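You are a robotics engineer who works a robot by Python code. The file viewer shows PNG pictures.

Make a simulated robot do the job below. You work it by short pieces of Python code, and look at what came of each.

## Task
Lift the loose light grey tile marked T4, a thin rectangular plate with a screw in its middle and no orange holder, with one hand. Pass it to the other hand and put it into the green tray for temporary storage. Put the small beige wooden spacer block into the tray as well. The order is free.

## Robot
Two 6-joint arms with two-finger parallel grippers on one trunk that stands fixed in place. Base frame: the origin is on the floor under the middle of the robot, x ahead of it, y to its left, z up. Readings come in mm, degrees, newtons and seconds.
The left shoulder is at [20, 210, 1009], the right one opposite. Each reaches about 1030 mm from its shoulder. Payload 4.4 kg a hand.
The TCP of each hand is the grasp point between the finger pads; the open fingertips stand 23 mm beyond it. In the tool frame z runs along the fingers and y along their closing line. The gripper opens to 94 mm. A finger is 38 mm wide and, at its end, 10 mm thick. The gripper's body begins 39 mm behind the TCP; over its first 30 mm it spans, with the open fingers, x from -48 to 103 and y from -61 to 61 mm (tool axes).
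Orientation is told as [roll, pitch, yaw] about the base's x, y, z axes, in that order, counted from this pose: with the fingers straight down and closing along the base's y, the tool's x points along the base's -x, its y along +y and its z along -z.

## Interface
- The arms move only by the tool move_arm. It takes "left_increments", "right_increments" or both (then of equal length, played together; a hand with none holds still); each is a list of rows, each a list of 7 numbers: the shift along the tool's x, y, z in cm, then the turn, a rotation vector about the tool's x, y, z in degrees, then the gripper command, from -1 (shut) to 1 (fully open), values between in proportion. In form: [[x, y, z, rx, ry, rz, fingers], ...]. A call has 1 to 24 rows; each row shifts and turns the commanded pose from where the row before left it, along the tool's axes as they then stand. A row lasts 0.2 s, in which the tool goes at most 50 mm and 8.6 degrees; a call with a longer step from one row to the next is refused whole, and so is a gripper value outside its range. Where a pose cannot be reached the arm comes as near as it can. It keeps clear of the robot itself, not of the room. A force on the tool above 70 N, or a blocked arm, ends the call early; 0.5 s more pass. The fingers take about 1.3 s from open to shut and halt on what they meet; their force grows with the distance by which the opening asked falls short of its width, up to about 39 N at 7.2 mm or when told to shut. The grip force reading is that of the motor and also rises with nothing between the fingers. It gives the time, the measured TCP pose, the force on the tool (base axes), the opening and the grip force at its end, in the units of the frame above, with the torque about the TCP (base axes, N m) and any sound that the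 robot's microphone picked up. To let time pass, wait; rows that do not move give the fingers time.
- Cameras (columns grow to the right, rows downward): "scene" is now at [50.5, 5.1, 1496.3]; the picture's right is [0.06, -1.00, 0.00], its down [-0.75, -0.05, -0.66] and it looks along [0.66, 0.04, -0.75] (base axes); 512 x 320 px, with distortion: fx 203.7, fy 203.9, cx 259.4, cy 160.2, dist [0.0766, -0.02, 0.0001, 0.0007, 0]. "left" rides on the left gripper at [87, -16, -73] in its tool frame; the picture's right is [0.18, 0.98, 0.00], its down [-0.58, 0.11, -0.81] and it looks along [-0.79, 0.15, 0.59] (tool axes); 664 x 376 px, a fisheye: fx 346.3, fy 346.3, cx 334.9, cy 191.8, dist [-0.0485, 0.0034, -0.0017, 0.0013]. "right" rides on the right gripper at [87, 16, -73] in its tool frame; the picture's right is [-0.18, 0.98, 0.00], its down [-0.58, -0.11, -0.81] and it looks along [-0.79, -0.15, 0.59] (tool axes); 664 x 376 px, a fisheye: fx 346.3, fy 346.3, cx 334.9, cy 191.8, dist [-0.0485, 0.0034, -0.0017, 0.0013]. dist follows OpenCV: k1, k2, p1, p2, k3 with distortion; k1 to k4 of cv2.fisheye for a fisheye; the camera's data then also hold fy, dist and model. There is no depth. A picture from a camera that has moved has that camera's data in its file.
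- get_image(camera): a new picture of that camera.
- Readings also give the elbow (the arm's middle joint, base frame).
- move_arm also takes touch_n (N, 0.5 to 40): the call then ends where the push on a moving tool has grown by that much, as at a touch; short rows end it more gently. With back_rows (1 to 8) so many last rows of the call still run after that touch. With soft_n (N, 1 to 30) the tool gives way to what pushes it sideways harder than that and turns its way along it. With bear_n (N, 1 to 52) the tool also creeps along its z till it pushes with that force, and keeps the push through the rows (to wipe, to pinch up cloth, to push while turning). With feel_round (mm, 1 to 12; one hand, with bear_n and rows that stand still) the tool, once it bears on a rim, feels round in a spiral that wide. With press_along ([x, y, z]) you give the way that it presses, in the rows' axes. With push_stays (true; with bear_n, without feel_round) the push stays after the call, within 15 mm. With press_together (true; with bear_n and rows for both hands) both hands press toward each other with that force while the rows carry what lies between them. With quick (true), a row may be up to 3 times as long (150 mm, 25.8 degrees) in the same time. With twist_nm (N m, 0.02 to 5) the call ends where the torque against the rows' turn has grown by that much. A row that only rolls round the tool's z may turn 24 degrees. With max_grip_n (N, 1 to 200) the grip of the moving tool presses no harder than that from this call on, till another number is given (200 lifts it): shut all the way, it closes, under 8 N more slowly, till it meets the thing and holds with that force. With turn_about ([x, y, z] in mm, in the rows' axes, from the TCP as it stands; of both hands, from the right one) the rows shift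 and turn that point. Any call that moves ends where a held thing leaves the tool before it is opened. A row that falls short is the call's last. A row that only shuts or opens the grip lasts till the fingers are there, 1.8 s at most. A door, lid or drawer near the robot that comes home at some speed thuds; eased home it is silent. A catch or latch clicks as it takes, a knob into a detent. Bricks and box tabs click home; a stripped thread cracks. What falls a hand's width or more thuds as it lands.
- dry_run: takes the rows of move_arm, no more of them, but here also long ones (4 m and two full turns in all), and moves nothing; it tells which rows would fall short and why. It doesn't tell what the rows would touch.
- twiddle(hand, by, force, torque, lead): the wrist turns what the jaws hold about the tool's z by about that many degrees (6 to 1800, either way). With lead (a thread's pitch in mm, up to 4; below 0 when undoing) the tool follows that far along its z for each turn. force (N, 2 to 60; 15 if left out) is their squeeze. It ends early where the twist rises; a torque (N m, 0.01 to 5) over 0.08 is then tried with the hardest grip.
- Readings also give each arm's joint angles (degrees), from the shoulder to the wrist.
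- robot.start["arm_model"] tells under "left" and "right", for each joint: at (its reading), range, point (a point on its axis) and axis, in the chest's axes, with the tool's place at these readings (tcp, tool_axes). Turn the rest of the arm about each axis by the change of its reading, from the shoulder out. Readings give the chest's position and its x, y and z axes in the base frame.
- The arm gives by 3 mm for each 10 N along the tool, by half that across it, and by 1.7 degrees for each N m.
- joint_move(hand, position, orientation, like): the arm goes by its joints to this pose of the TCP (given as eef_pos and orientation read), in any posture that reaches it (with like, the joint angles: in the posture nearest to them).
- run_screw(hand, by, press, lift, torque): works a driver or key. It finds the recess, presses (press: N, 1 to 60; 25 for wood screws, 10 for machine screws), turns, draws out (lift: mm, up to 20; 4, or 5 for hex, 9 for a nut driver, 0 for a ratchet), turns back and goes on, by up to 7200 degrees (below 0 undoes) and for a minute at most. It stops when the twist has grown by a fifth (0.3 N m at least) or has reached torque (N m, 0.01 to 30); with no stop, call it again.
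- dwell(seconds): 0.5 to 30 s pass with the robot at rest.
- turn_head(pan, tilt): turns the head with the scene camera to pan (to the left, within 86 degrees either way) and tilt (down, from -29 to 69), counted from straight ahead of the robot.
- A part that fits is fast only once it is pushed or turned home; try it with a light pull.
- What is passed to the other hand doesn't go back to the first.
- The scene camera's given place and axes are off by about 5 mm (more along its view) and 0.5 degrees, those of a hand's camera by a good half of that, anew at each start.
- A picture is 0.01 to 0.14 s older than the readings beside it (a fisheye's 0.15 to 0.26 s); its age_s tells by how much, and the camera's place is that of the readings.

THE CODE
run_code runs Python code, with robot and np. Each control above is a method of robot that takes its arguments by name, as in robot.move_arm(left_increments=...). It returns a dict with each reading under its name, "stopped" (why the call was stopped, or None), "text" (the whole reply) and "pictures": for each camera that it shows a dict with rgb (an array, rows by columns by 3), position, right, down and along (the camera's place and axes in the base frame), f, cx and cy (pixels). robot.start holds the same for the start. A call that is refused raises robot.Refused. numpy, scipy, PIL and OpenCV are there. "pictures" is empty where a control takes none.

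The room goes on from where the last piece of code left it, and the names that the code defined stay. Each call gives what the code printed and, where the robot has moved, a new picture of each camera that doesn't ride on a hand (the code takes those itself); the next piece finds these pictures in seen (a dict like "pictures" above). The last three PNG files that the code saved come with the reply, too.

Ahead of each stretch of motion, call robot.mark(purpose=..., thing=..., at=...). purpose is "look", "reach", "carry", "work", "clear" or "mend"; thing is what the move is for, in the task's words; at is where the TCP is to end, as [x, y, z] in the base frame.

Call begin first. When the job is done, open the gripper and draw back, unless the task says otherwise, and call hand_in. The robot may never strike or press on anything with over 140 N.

Request:
begin()

```text
The code runs in /workdir/runs/start0.
time: 0.0
left_eef_pos: [606.4, 314.5, 1188.5]
left_orientation: [0.0, 0.0, 0.1]
left_contact_force: [-0.3, 1.0, -0.9]
left_moment: [0.02, -0.01, 0.01]
left_width: 94.0
left_grasp_force: 0.1
left_joint angles: [-8.7, 21.7, 0.0, 85.8, -20.4, 76.6, 14.2]
left_elbow: [228.1, 325.7, 1415.6]
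right_eef_pos: [662.1, -252.3, 1132.0]
right_orientation: [-0.1, -0.1, 0.0]
right_contact_force: [0.3, 0.0, 0.6]
right_moment: [-0.05, -0.02, 0.01]
right_width: 94.2
right_grasp_force: 0.0
right_joint angles: [-11.5, 30.8, 0.0, 82.2, -20.6, 72.3, 18.7]
right_elbow: [289.1, -287.5, 1386.7]
chest position: [0.4, 0.7, 1008.3]
chest axes: [[1.0, 0.0, 0.0], [0.0, 1.0, 0.0], [0.0, 0.0, 1.0]]
head pan, tilt: [3.6, 48.5]
at 0 s; pictures: scene
```

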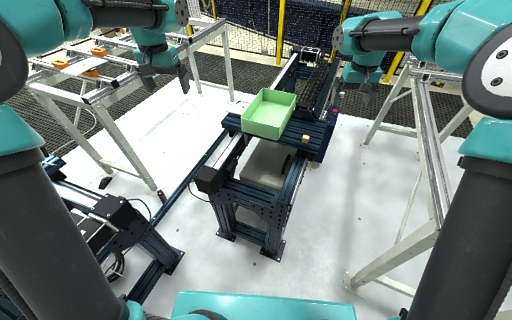

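```python
from PIL import Image
import cv2, json
print(robot.start.keys())
print(robot.start['arm_model'])
def save(p,name,s=2):
    Image.fromarray(p['rgb']).resize((p['rgb'].shape[1]*s,p['rgb'].shape[0]*s),Image.LANCZOS).save(name)
P={}
for c in ['scene','left','right']:
    r=robot.get_image(camera=c)
    p=r['pictures'][c]; P[c]=p
    print({k:v for k,v in p.items() if k!='rgb'})
    save(p,c+'.png',3 if c=='scene' else 2)
```

```text
dict_keys(['stopped', 'text', 'time', 'left_eef_pos', 'left_orientation', 'left_contact_force', 'left_moment', 'left_width', 'left_grasp_force', 'left_joint angles', 'left_elbow', 'right_eef_pos', 'right_orientation', 'right_contact_force', 'right_moment', 'right_width', 'right_grasp_force', 'right_joint angles', 'right_elbow', 'chest position', 'chest axes', 'head pan, tilt', 'pictures', 'arm_model'])
{'left': {'at': [-8.71, 21.68, 0.0, 85.77, -20.38, 76.58, 14.18], 'range': [[-129.0, 129.0], [-84.0, 118.0], [0.0, 0.0], [2.0, 147.0], [-164.0, 164.0], [-115.0, 115.0], [-172.0, 172.0]], 'point': [[20.0, 148.4, -167.7], [20.0, 209.6, 0.0], [71.2, 246.9, 125.1], [228.4, 323.4, 404.9], [352.3, 306.8, 414.8], [607.2, 315.2, 356.3], [607.2, 315.2, 286.3]], 'axis': [[0.0, 0.3429, 0.9394], [0.1515, 0.9285, -0.3389], [0.0, 0.0, 0.0], [0.1515, 0.9285, -0.3389], [-0.943, 0.2385, 0.2321], [0.2452, 0.9695, -0.0002], [0.0001, 0.0002, 1.0]], 'slides': [False, False, False, False, False, False, False], 'tcp': [607.1, 315.2, 179.3], 'tool_axes': [[-1.0, 0.0002, 0.0001], [0.0002, 1.0, -0.0002], [-0.0001, -0.0002, -1.0]]}, 'right': {'at': [-11.48, 30.8, 0.0, 82.16, -20.65, 72.33, 18.72], 'range': [[-129.0, 129.0], [-84.0, 118.0], [0.0, 0.0], [2.0, 147.0], [-164.0, 164.0], [-115.0, 115.0], [-172.0, 172.0]], 'point': [[20.0, -148.4, -167.7], [20.0, -209.6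, 0.0], [90.4, -237.5, 118.1], [289.2, -288.8, 376.3], [411.8, -262.5, 376.9], [661.8, -252.3, 300.4], [661.8, -252.3, 230.4]], 'axis': [[0.0, 0.3429, -0.9394], [-0.199, 0.9206, 0.336], [0.0, 0.0, 0.0], [-0.199, 0.9206, 0.336], [0.9024, 0.3059, -0.3036], [-0.321, 0.9471, 0.0001], [-0.0001, 0.0001, -1.0]], 'slides': [False, False, False, False, False, False, False], 'tcp': [661.8, -252.3, 123.4], 'tool_axes': [[-1.0, -0.0001, 0.0001], [-0.0001, 1.0, 0.0001], [-0.0001, 0.0001, -1.0]]}}
{'position': array([  50.5,    5.1, 1496.3]), 'right': array([ 0.0625, -0.998 ,  0.    ]), 'down': array([-0.747 , -0.0468, -0.6632]), 'along': array([ 0.6619,  0.0415, -0.7484]), 'f': 203.7, 'cx': 259.4, 'cy': 160.2, 'fy': 203.9, 'dist': array([ 0.0766, -0.02  ,  0.0001,  0.0007,  0.    ]), 'model': 'radial', 'age_s': 0.017}
{'position': array([ 520.8,  299.1, 1261.7]), 'right': array([-1.837e-01,  9.829e-01, -5.000e-04]), 'down': array([0.5821, 0.1092, 0.8057]), 'along': array([ 0.7921,  0.1478, -0.5922]), 'f': 346.3, 'cx': 334.9, 'cy': 191.8, 'fy': 346.3, 'dist': array([-0.0485,  0.0034, -0.0017,  0.0013]), 'model': 'fisheye', 'age_s': 0.231}
{'position': array([ 574. , -236.5, 1204.6]), 'right': array([ 0.1831,  0.9831, -0.0011]), 'down': array([ 0.5822, -0.1076,  0.8059]), 'along': array([ 0.7922, -0.1483, -0.592 ]), 'f': 346.3, 'cx': 334.9, 'cy': 191.8, 'fy': 346.3, 'dist': array([-0.0485,  0.0034, -0.0017,  0.0013]), 'model': 'fisheye', 'age_s': 0.182}
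at 0 s; pictures: scene.png, left.png, right.png
```

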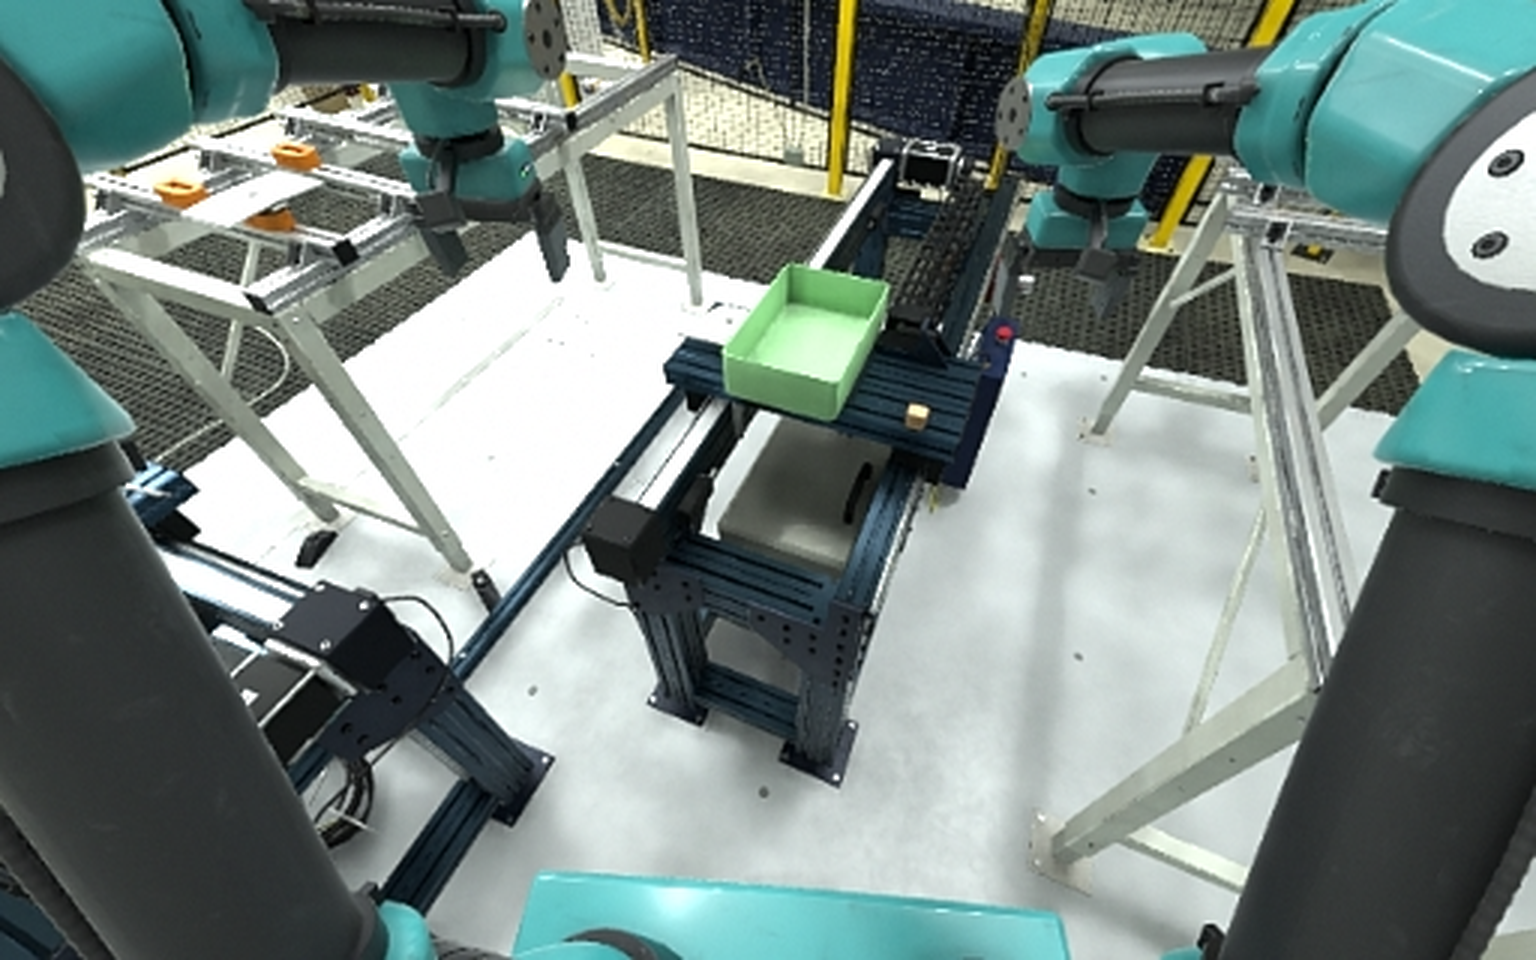

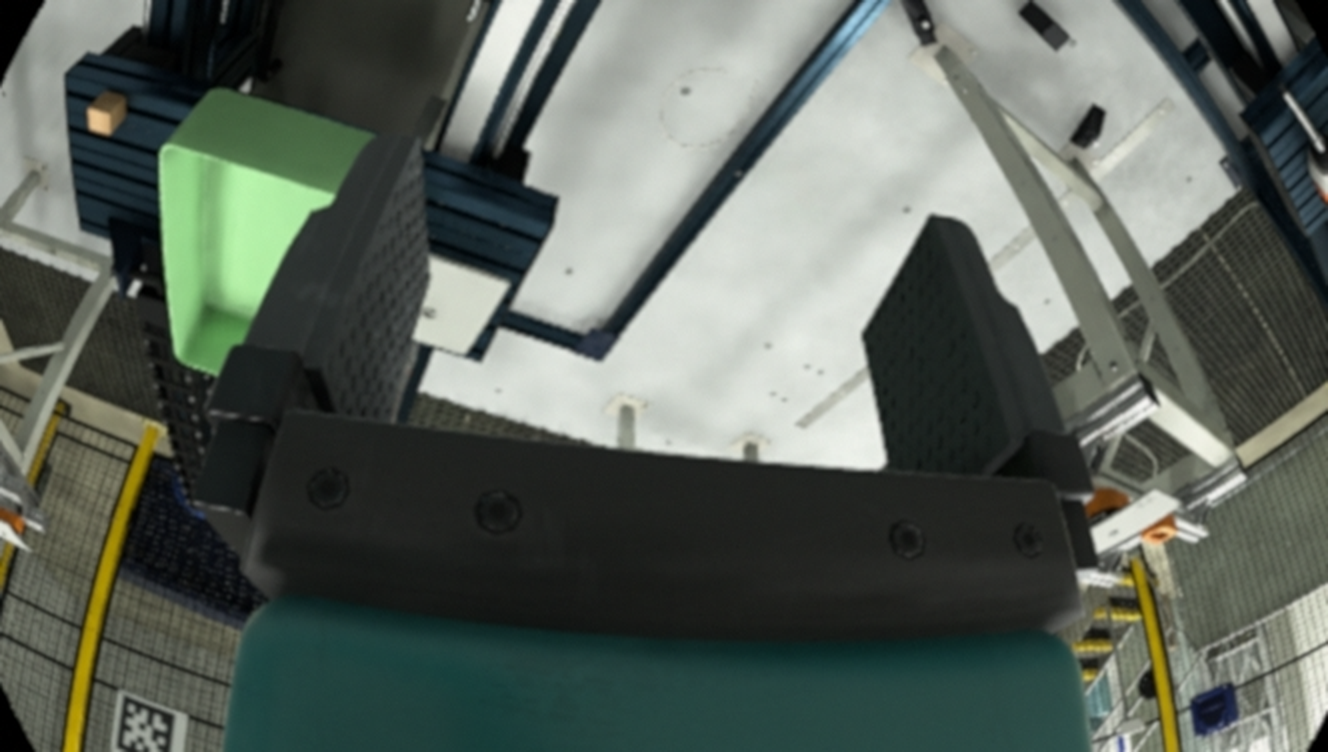

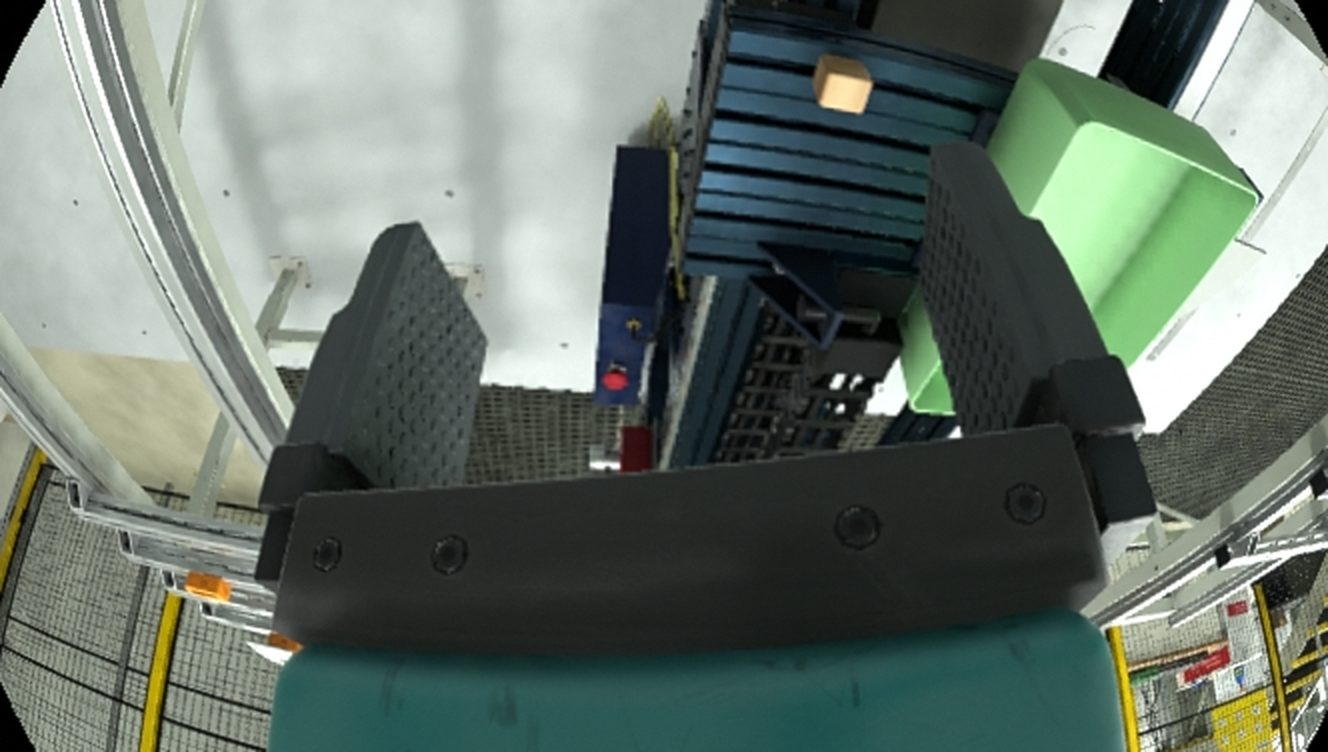

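```python
from scipy.spatial.transform import Rotation as Rot
def K(p): return np.array([[p['f'],0,p['cx']],[0,p.get('fy',p['f']),p['cy']],[0,0,1]])
def ray(p,u,v):
    pt=np.array([[[u,v]]],float)
    if p['model']=='fisheye':
        xd=(u-p['cx'])/p['f']; yd=(v-p['cy'])/p['fy']; td=np.hypot(xd,yd); k=p['dist']; t=td
        for _ in range(20):
            t=td/(1+k[0]*t**2+k[1]*t**4+k[2]*t**6+k[3]*t**8)
        d=np.array([np.sin(t)*xd/max(td,1e-9),np.sin(t)*yd/max(td,1e-9),np.cos(t)])
    else:
        n=cv2.undistortPointsIter(pt,K(p),np.array(p['dist']),None,None,(3,100,1e-9))[0,0]; d=np.array([n[0],n[1],1])
    w=d[0]*np.array(p['right'])+d[1]*np.array(p['down'])+d[2]*np.array(p['along'])
    return np.array(p['position'],float),w/np.linalg.norm(w)
def proj(p,X):
    X=np.array(X,float)-p['position']; c=np.array([X@p['right'],X@p['down'],X@p['along']])
    if p['model']=='fisheye':
        r=np.hypot(c[0],c[1]); t=np.arctan2(r,c[2]); k=p['dist']; td=t*(1+k[0]*t**2+k[1]*t**4+k[2]*t**6+k[3]*t**8)
        return np.array([p['cx']+p['f']*td*c[0]/r,p['cy']+p['fy']*td*c[1]/r])
    return cv2.projectPoints(c[None],np.zeros(3),np.zeros(3),K(p),np.array(p['dist']))[0][0,0]
def onz(p,u,v,z):
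    o,d=ray(p,u,v); return o+d*(z-o[2])/d[2]
def tri(obs):
    A=np.zeros((3,3));b=np.zeros(3);R=[]
    for p,u,v in obs:
        o,d=ray(p,u,v);M=np.eye(3)-np.outer(d,d);A+=M;b+=M@o;R.append((o,M))
    X=np.linalg.solve(A,b);return X,[round(float(np.linalg.norm(M@(X-o))),1) for o,M in R]
def crop(p,box,name,s=8,grid=10,gamma=1.0):
    x0,y0,x1,y1=box
    a=p['rgb'][y0:y1,x0:x1]
    if gamma!=1: a=(255*(a/255.)**gamma).astype(np.uint8)
    im=np.ascontiguousarray(cv2.resize(a,None,fx=s,fy=s,interpolation=cv2.INTER_CUBIC))
    for x in range((x0+grid-1)//grid*grid,x1,grid):
        X=int((x-x0+.5)*s);cv2.line(im,(X,0),(X,8),(255,0,0),1);cv2.putText(im,str(x),(X-12,20),0,.4,(255,0,0),1)
    for y in range((y0+grid-1)//grid*grid,y1,grid):
        Y=int((y-y0+.5)*s);cv2.line(im,(0,Y),(8,Y),(255,0,0),1);cv2.putText(im,str(y),(10,Y+4),0,.4,(255,0,0),1)
    Image.fromarray(im).save(name)
np.set_printoptions(precision=1,suppress=True)
P0=dict(P)
crop(P['scene'],(210,75,340,165),'a.png',10)
crop(P['left'],(180,60,320,200),'b.png',7)
crop(P['right'],(380,10,650,220),'c.png',5,20)
```

```text
at 0 s; pictures: a.png, b.png, c.png
```

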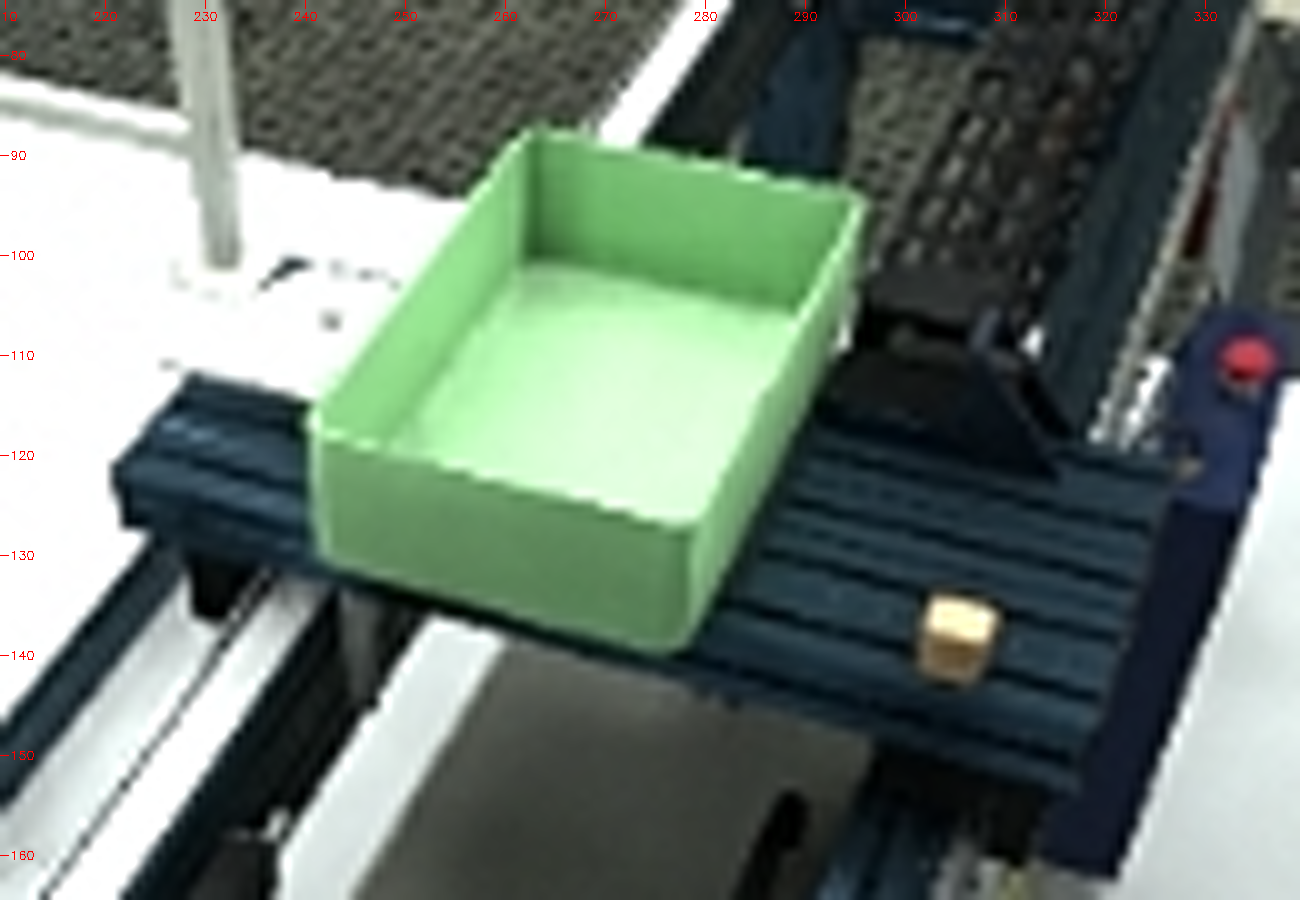

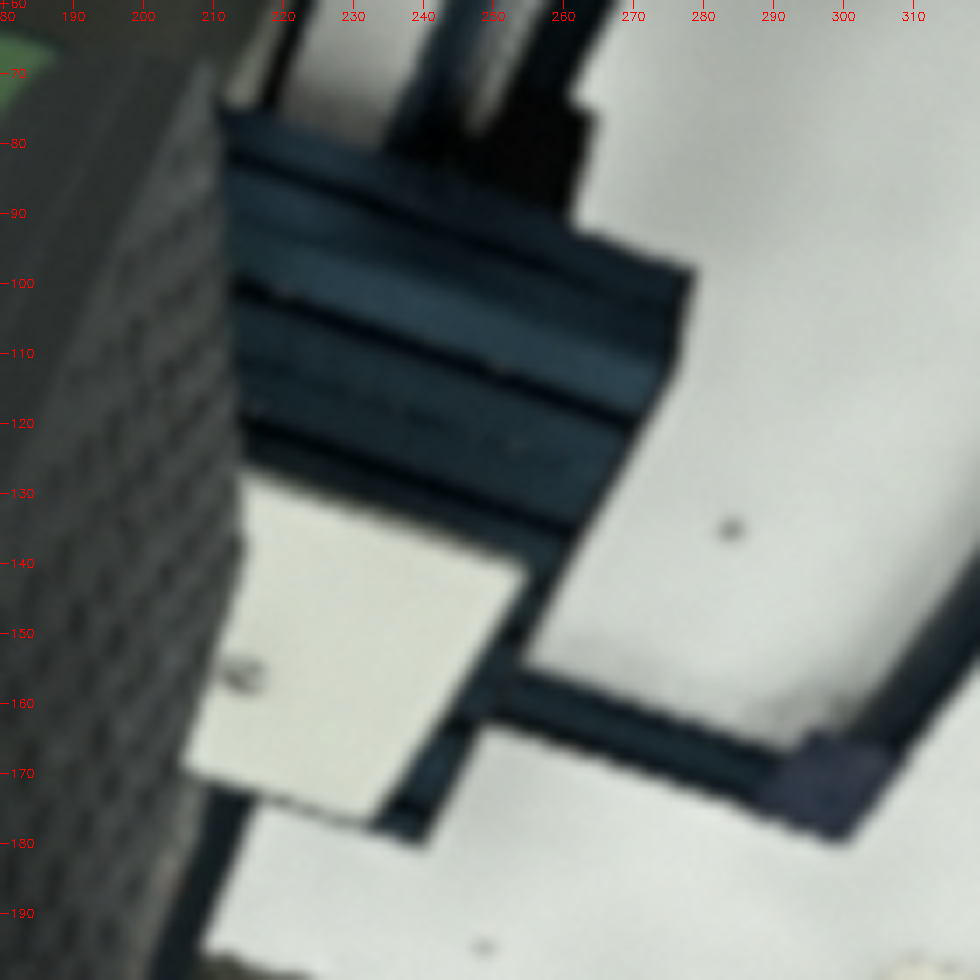

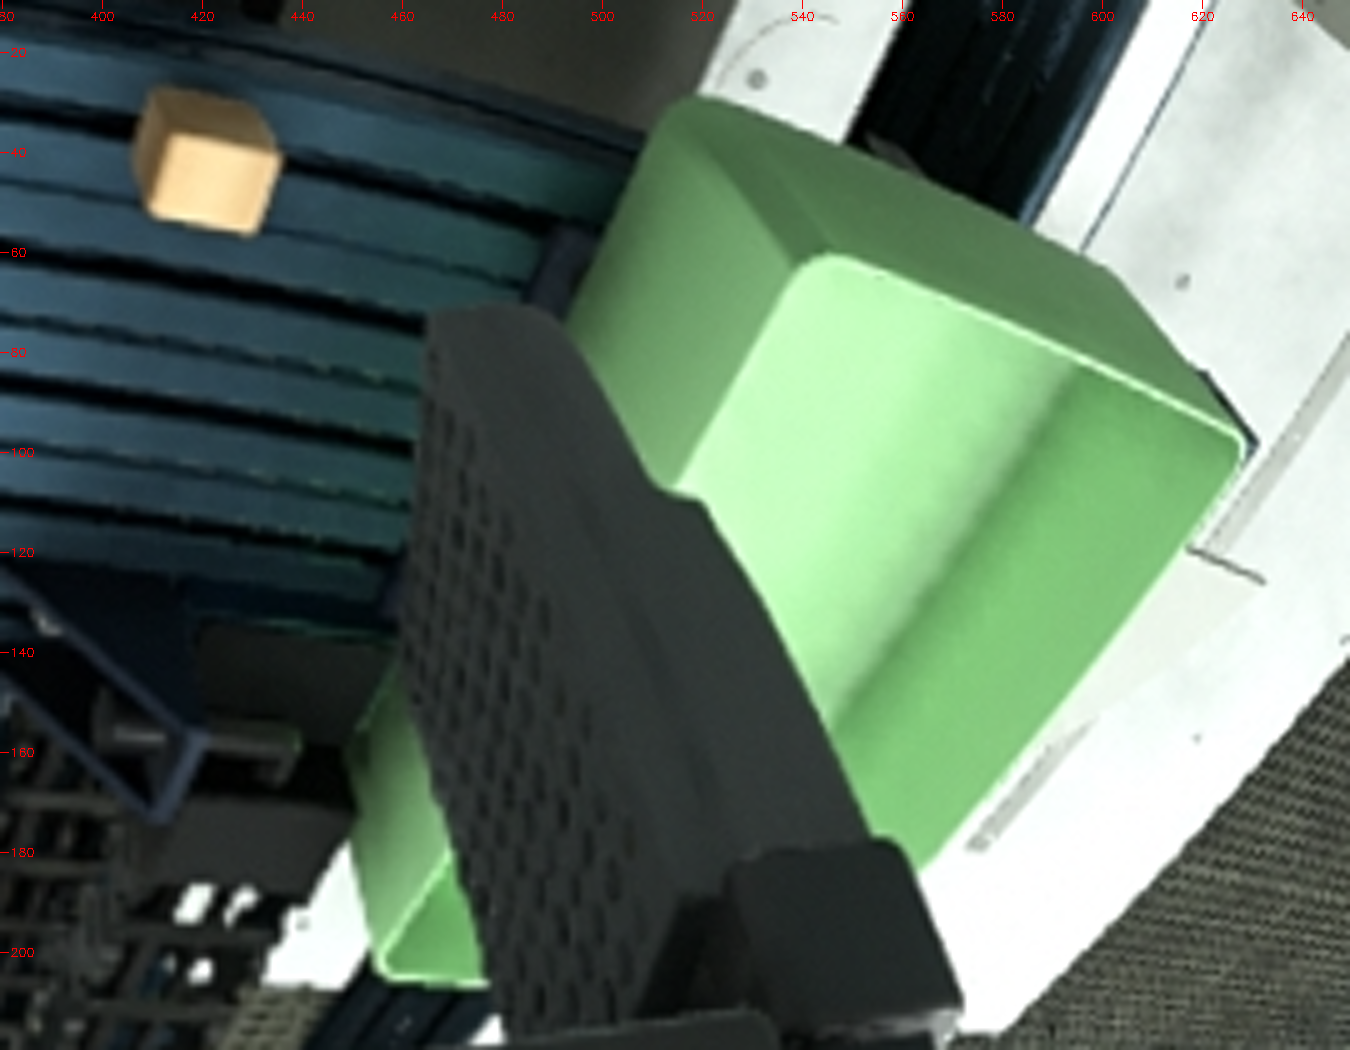

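```python
S,L,Rr=P['scene'],P['left'],P['right']
print('screw',tri([(S,242.5,106.5),(L,214,156)]))
print('tile NL',tri([(S,225.7,110.7),(L,255,141),(Rr,632.5,126)]),tri([(L,255,141),(Rr,632.5,126)]))
print('plat NL',tri([(S,220.5,121.5),(L,276.5,112),(Rr,631,98)]))
print('plat FL',tri([(S,238,100.3),(L,240,181)]))
crop(P['left'],(20,15,200,200),'a.png',6)
crop(P['scene'],(215,90,265,130),'b.png',22,5,gamma=4)
crop(P['right'],(560,85,664,195),'c.png',9,10,gamma=3)
```

```text
screw (array([1011.6,  159.6,  845.6]), [2.4, 2.4])
tile NL (array([939.6, 239.8, 862.2]), [4.8, 2.1, 4.1]) (array([939.6, 241.7, 859.3]), [1.9, 1.9])
plat NL (array([919.4, 269.6, 806.8]), [4.0, 1.0, 3.6])
plat FL (array([1123.6,  201.5,  812.5]), [1.7, 1.7])
at 0 s; pictures: a.png, b.png, c.png
```

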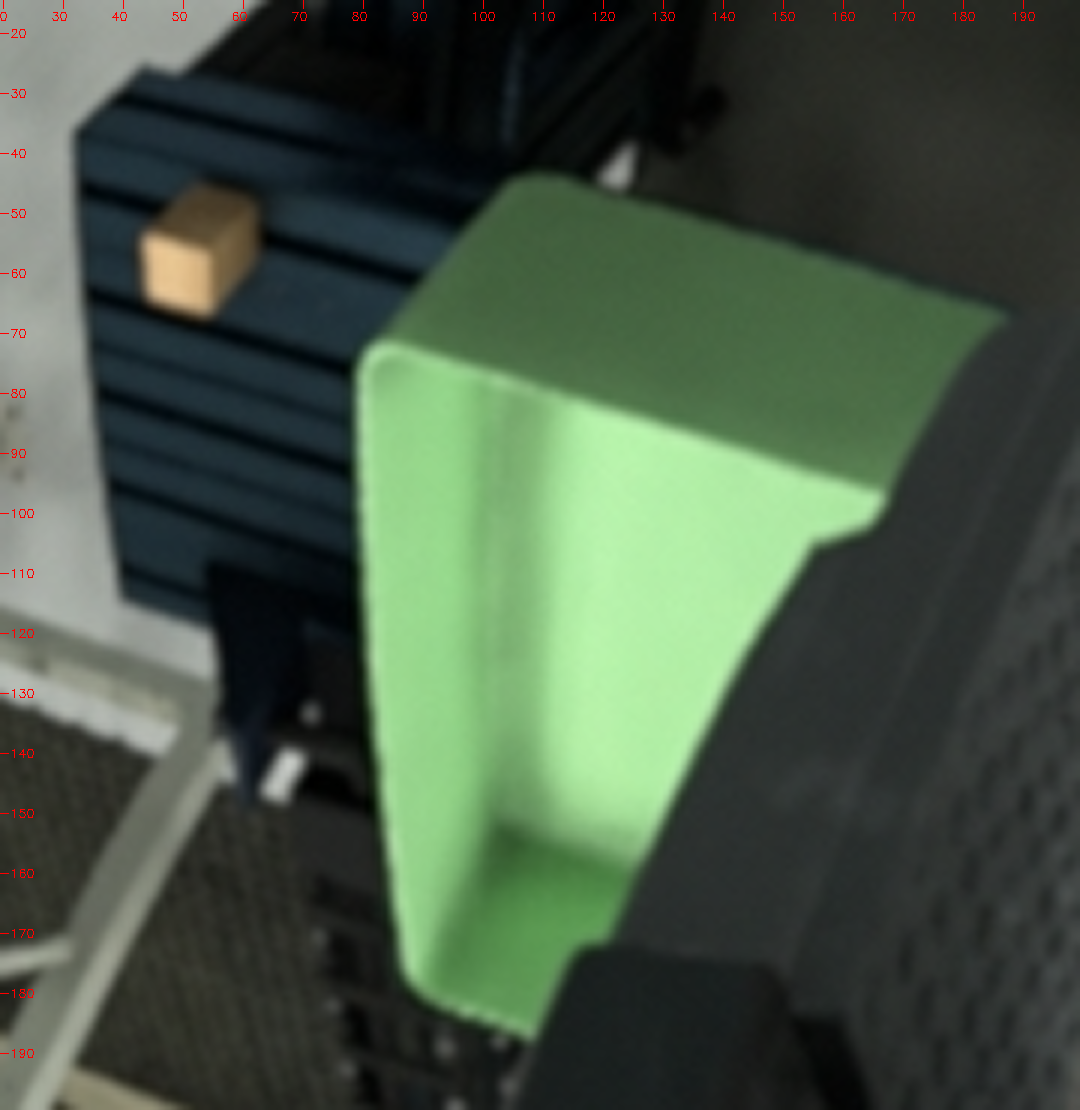

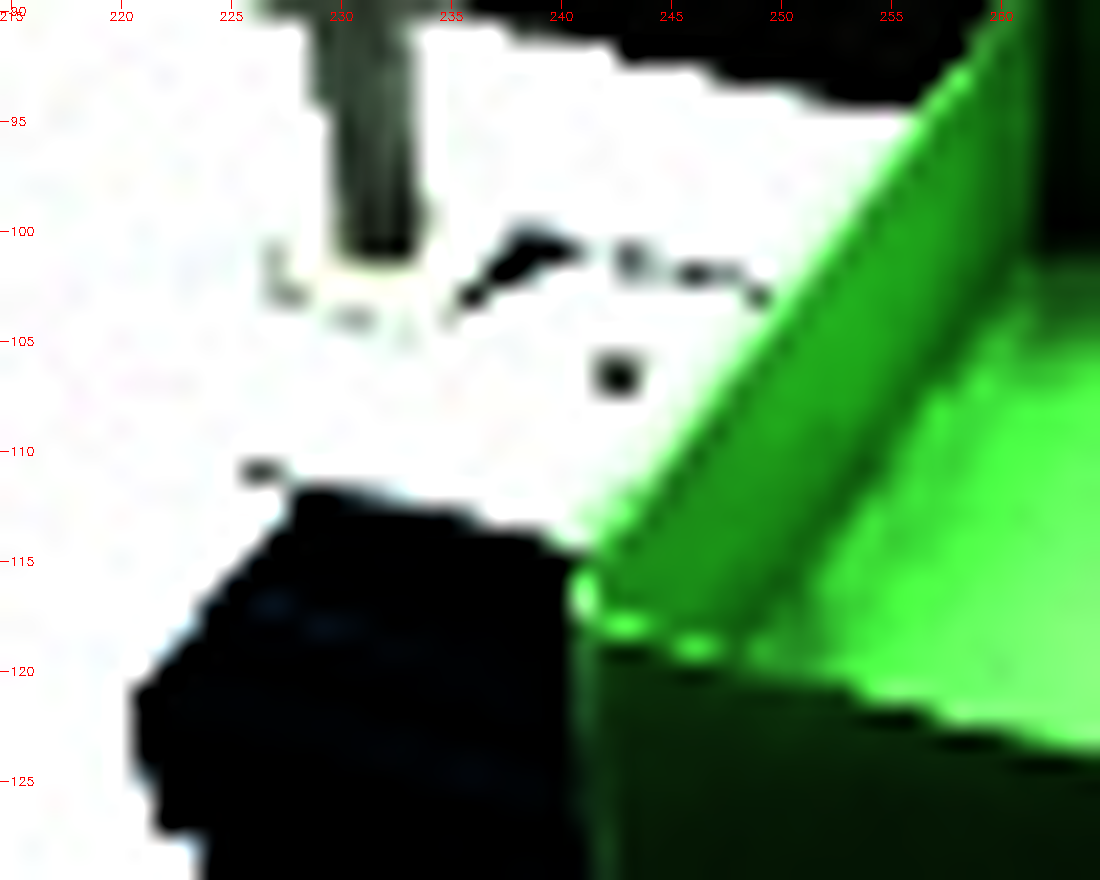

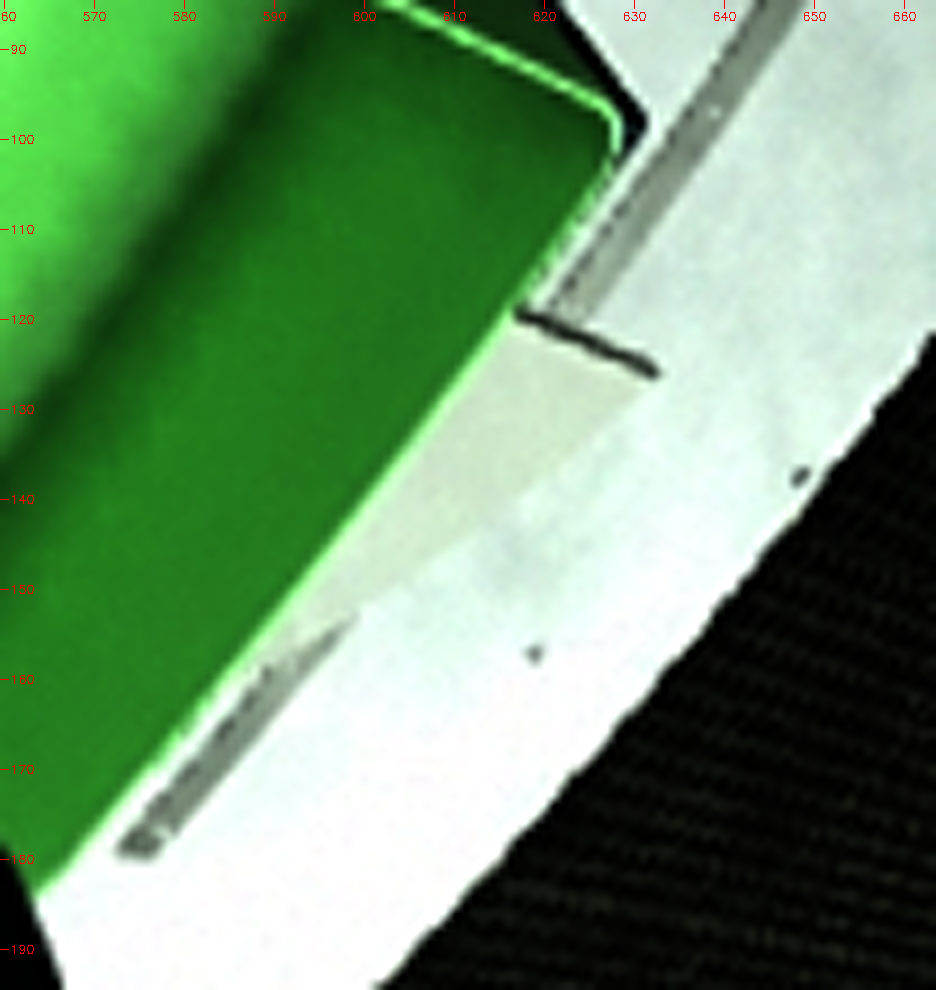

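```python
print('spacer top c',tri([(S,305.7,136.3),(L,49.3,60),(Rr,422,46.5)]),tri([(L,49.3,60),(Rr,422,46.5)]))
print('tray NR rim',tri([(S,279,127),(L,81,72.5),(Rr,543,61)]),tri([(L,81,72.5),(Rr,543,61)]))
print('tray NL rim',tri([(S,241,117.5),(Rr,628,98)]))
print('tray FR rim',tri([(S,295.5,94.3),(L,88,179),(Rr,455.5,204)]))
print('tray NR bot',tri([(S,277,139.5),(L,107,43.5),(Rr,517,29)]))
for z in (850,860):
    print(z,[onz(L,u,v,z) for u,v in [(255,141),(232.5,177.5),(214,156),(214,127),(206,169)]])
for z in (905,):
    print([onz(S,u,v,z) for u,v in [(279,127),(241,117.5),(262.5,87.3),(295.5,94.3)]])
print([onz(Rr,u,v,840) for u,v in [(414,36.5),(436,40.5),(431,57),(408.5,52.5)]])
print([onz(S,u,v,810) for u,v in [(220.5,121.5),(238,100.3),(327,120),(319,148)]])
crop(P['scene'],(20,20,170,120),'a.png',8,10)
crop(P['left'],(520,0,664,376),'b.png',3,20)
crop(P['right'],(0,200,180,376),'c.png',5,20)
```

```text
spacer top c (array([ 797. , -169.1,  834.9]), [3.9, 2.0, 3.0]) (array([ 796.9, -169. ,  831.8]), [1.2, 1.2])
tray NR rim (array([781.7, -35.3, 899.7]), [3.6, 2.3, 2.8]) (array([781.4, -33.4, 898.2]), [1.5, 1.5])
tray NL rim (array([836.7, 141.2, 902.3]), [2.9, 2.9])
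tray FR rim (array([1052.9, -124.6,  902.5]), [3.9, 0.9, 3.2])
tray NR bot (array([783.3, -32.4, 818.8]), [4.7, 2.9, 2.7])
850 [array([952.1, 240.2, 850. ]), array([1061.9,  195.4,  850. ]), array([1003. ,  162.3,  850. ]), array([928. , 168.1, 850. ]), array([1044.1,  142.1,  850. ])]
860 [array([941.7, 241.6, 860. ]), array([1048.8,  197.9,  860. ]), array([991.3, 165.7, 860. ]), array([918.1, 171.3, 860. ]), array([1031.4,  145.9,  860. ])]
[array([778.8, -37.9, 905. ]), array([837.7, 141.9, 905. ]), array([1118.6,   54.8,  905. ]), array([1056.2, -125.6,  905. ])]
[array([ 775.4, -179.8,  840. ]), array([ 783.3, -152.9,  840. ]), array([ 807.2, -159.7,  840. ]), array([ 797.7, -187.8,  840. ])]
[array([921.7, 269.4, 810. ]), array([1130.6,  202.2,  810. ]), array([ 968.5, -301.8,  810. ]), array([ 751.8, -232.7,  810. ])]
at 0 s; pictures: a.png, b.png, c.png
```

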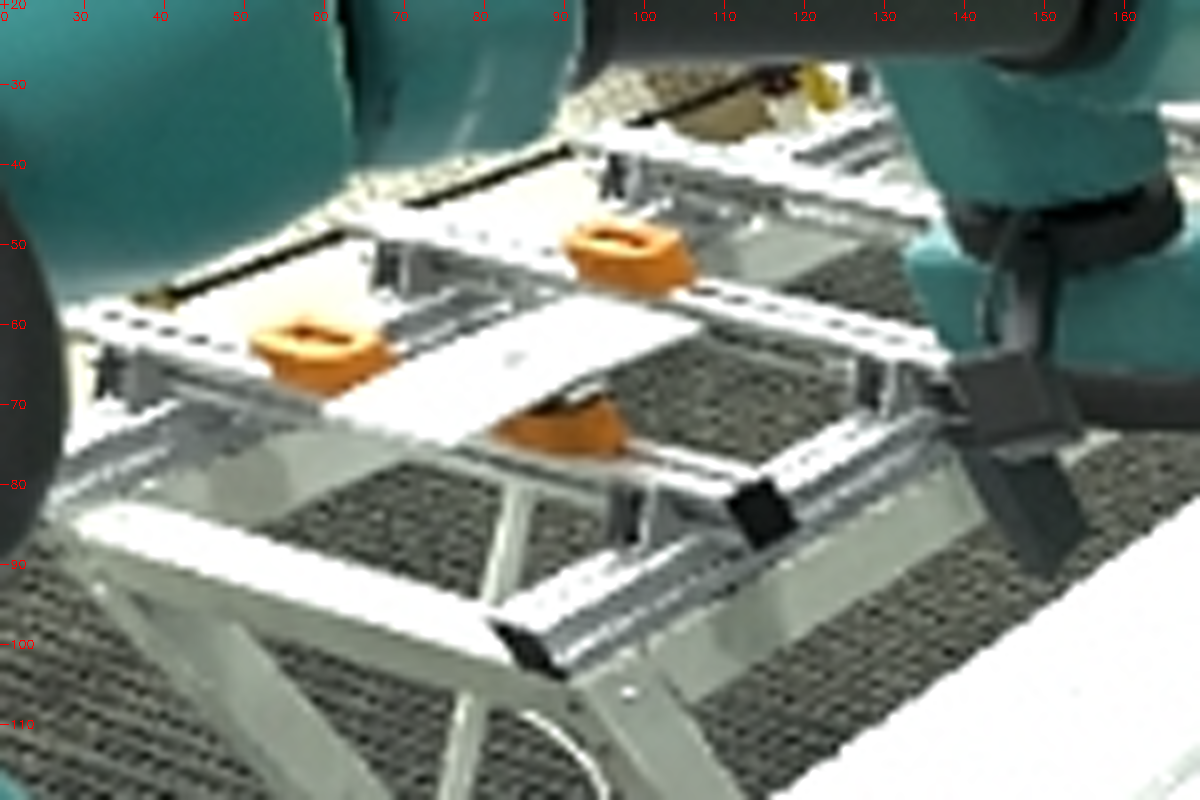

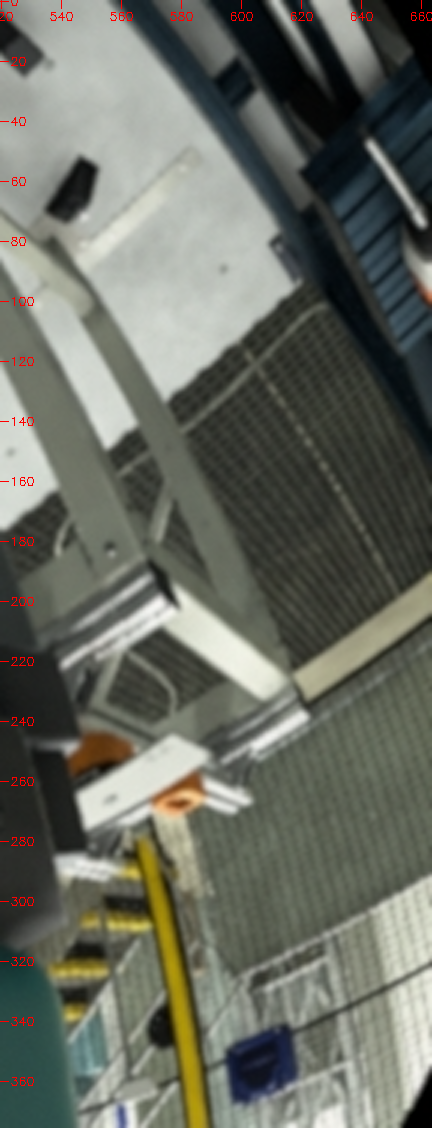

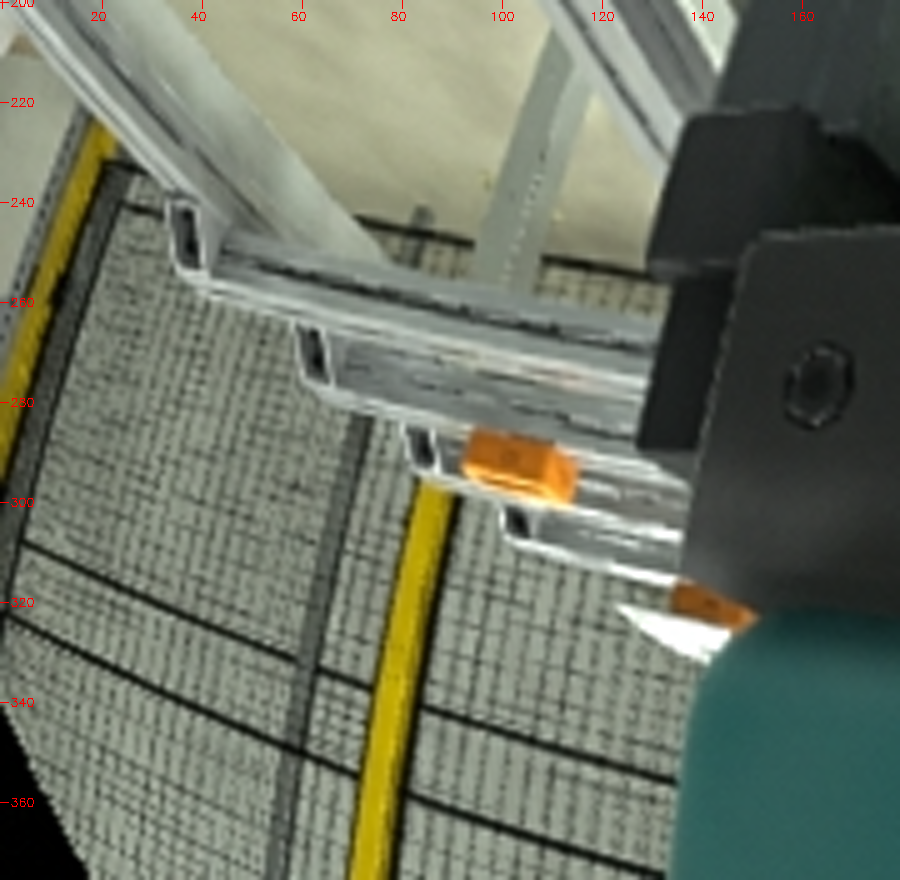

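```python
from scipy.optimize import least_squares
from scipy.spatial.transform import Slerp
AM=robot.start['arm_model']; CH=np.array(robot.start['chest position'])
R0=np.diag([-1.,1,-1])
def fk(h,q,pts=False):
    m=AM[h]; R=np.eye(3); t=np.zeros(3); out=[]
    for i in range(7):
        a=np.array(m['axis'][i]); p=np.array(m['point'][i]); out.append(R@p+t+CH)
        if np.linalg.norm(a)<.5: continue
        Ri=Rot.from_rotvec(a/np.linalg.norm(a)*np.radians(q[i]-m['at'][i])).as_matrix()
        t=R@(p-Ri@p)+t; R=R@Ri
    X=R@np.array(m['tcp'])+t+CH; RR=R@np.array(m['tool_axes']).T
    return (X,RR,out) if pts else (X,RR)
IDX=[0,1,3,4,5,6]
def ik(h,X,R,q0):
    rg=np.array(AM[h]['range'])[IDX]
    def full(x):
        q=np.zeros(7);q[IDX]=x;return q
    def f(x):
        a,b=fk(h,full(x));return np.r_[a-X,200*Rot.from_matrix(b@R.T).as_rotvec()]
    s=least_squares(f,np.clip(np.array(q0,float)[IDX],rg[:,0]+.01,rg[:,1]-.01),bounds=(rg[:,0],rg[:,1]))
    return full(s.x),round(float(np.linalg.norm(s.fun)),1)
def pose(r,h): return np.array(r[h+'_eef_pos'],float),Rot.from_euler('xyz',r[h+'_orientation'],degrees=True).as_matrix()@R0
def eul(R): return Rot.from_matrix(R@R0).as_euler('xyz',degrees=True)
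def unit(a): a=np.array(a,float);return a/np.linalg.norm(a)
def frame(z,x):
    z=unit(z);x=unit(np.array(x,float)-z*(z@np.array(x,float)));return np.c_[x,np.cross(z,x),z]
def az(a,down=0): a=np.radians(a);d=np.radians(down);return np.array([np.cos(a)*np.cos(d),np.sin(a)*np.cos(d),-np.sin(d)])
U=az(-17.5);V=az(72.5);Z=np.array([0,0,1.])
def uv(X): return np.array([X@U,X@V,X[2]])
def xyz(u,v,z): return u*U+v*V+z*Z
st=robot.start
qL0=np.array(st['left_joint angles']);qR0=np.array(st['right_joint angles'])
for n,X in dict(NR=[781.5,-34,899],NL=[836.7,141.2,902],FR=[1053,-124.6,902],sp=[797,-169,832]).items(): print(n,uv(np.array(X)))
for t in (20,25,30):
    Rs=frame(az(-17.5,90-t),U)
    print(t,'spacer',ik('right',np.array([797,-169,835]),Rs,[-10,50,0,50,-20,60,-140]),'tray',ik('right',xyz(850,275,850),Rs,[-10,60,0,40,-20,60,-140]))
Rt=frame(az(-17.5,15),V)
for g in ([0,60,0,50,0,-30,-90],[0,60,0,50,-120,30,30],[0,60,0,50,120,30,-170],[0,60,0,50,120,30,170]):
    print('tile',ik('left',xyz(835,460,857),Rt,g))
for g in ([0,30,0,90,-90,-90,0],[0,30,0,90,90,90,-170],[0,30,0,90,90,90,170]):
    print('hoL',ik('left',np.array([600,80,1080]),frame([0,-1,0],[1,0,0]),g))
for sx in (1,-1):
  for g in ([0,30,0,90,90,90,0],[0,30,0,90,-90,-90,0],[0,30,0,90,90,90,-170]):
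    print('hoR',sx,ik('right',np.array([600,-80,1080]),frame([0,1,0],[sx,0,0]),g))
  for g in ([0,60,0,50,-90,30,0],[0,60,0,50,90,-30,0],[0,60,0,50,90,-30,-170]):
    print('place',sx,ik('right',xyz(880,305,915),frame(az(-17.5,32),-sx*V),g))
```

```text
NR [755.6 202.6 899. ]
NL [755.5 386.3 902. ]
FR [1041.7  197.8  902. ]
sp [810.9  78.5 832. ]
20 spacer (array([  -7.1,   58.1,    0. ,   85.5,  -58.1,   32.5, -109.5]), 0.0) tray (array([ -19.2,   85.9,    0. ,   26.4,  -34.9,   61.4, -131.3]), 0.0)
25 spacer (array([ -6. ,  57.2,   0. ,  90.1, -73.6,  29.3, -95.4]), 0.0) tray (array([ -19.2,   80.5,    0. ,   41. ,  -43.7,   51.3, -121.7]), 0.0)
30 spacer (array([ -4.6,  56.5,   0. ,  93.5, -90.1,  28.4, -80.8]), 0.0) tray (array([ -18.9,   77.7,    0. ,   49.8,  -53.8,   44.8, -111.7]), 0.0)
tile (array([ -0.2,  68.1,   0. ,  69. , -22.3, -28.6, -94.4]), 0.0)
tile (array([   4.5,   68.4,    0. ,   63.4, -164. ,   15.3,   48. ]), 71.8)
tile (array([   0.7,   70.2,    0. ,   45.5,   57.7,    8.2, -172. ]), 40.9)
tile (array([  7.7,  69.3,   0. ,  53.6, 122.4,  21.2, 118.7]), 0.0)
hoL (array([   3.5,   35.7,    0. ,  115.8, -102.8,  -74.1,  -60.2]), 0.0)
hoL (array([  -6. ,   35.4,    0. ,   83. ,   55.6,   73.3, -172. ]), 126.9)
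hoL (array([  0. ,  37.5,   0. ,  93.4,  74.5,  77.1, 140.9]), 0.0)
hoR 1 (array([  0.2,  37.4,   0. ,  93.4,  74.4,  77.2, 140.9]), 0.0)
hoR 1 (array([   3.6,   35.6,    0. ,  115.7, -103. ,  -74.2,  -60.2]), 0.0)
hoR 1 (array([  -5.9,   35.4,    0. ,   83. ,   55.6,   73.4, -172. ]), 126.9)
place 1 (array([ -18. ,   76. ,    0. ,   56.5, -101.3,   41.5,   16.5]), 0.0)
place 1 (array([-17.5,  79.5,   0. ,  28.5, 106.4, -42.3, 159.6]), 0.0)
place 1 (array([ -18.9,   75. ,    0. ,   42.9,   83.6,  -38.5, -172. ]), 38.0)
hoR -1 (array([  0.2,  37.4,   0. ,  93.4,  74.4,  77.2, -39.1]), 0.0)
hoR -1 (array([   3.6,   35.6,    0. ,  115.7, -103. ,  -74.2,  119.8]), 0.0)
hoR -1 (array([  0.2,  37.4,   0. ,  93.4,  74.4,  77.2, -39.1]), 0.0)
place -1 (array([-20.1,  83.6,   0. ,  37.3, -79.9,  45.3, 172. ]), 28.4)
place -1 (array([-17.5,  79.5,   0. ,  28.5, 106.4, -42.3, -20.4]), 0.0)
place -1 (array([-17.5,  79.5,   0. ,  28.5, 106.4, -42.3, -20.4]), 0.0)
at 0 s; pictures: none, as the robot has not moved
```

```python
Xr,RR=pose(st,'right')
def tool_plane(p,X,R,u,v,ax,val):
    o,d=ray(p,u,v);o=R.T@(o-X);d=R.T@d;return o+d*(val-o[ax])/d[ax]
for u,v in [(208,111),(244,172),(233,243),(180,240),(178,190),(193,145)]: print('f-',tool_plane(Rr,Xr,RR,u,v,1,-47))
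for u,v in [(465,73),(459,140),(480,215)]: print('f+',tool_plane(Rr,Xr,RR,u,v,1,47))
print('bracket top',tri([(S,308,107),(Rr,415,165),(L,61,146)]))
crop(Rr,(395,15,450,70),'a.png',16,5,gamma=.7)
crop(Rr,(110,90,290,300),'b.png',5,20,gamma=.6)
crop(Rr,(360,20,560,220),'c.png',5,20,gamma=.5)
```

```text
f- [ 17.5 -47.   25.3]
f- [-21.2 -47.   26.1]
f- [-23.  -47.   -9.6]
f- [ 11.2 -47.  -27. ]
f- [ 18.7 -47.  -13.3]
f- [ 18.7 -47.    6. ]
f+ [21.8 47.  19.6]
f+ [-10.5  47.   19.7]
f+ [-11.7  47.  -14.5]
bracket top (array([ 983.2, -189.3,  873.1]), [4.0, 6.6, 3.1])
at 0 s; pictures: a.png, b.png, c.png
```

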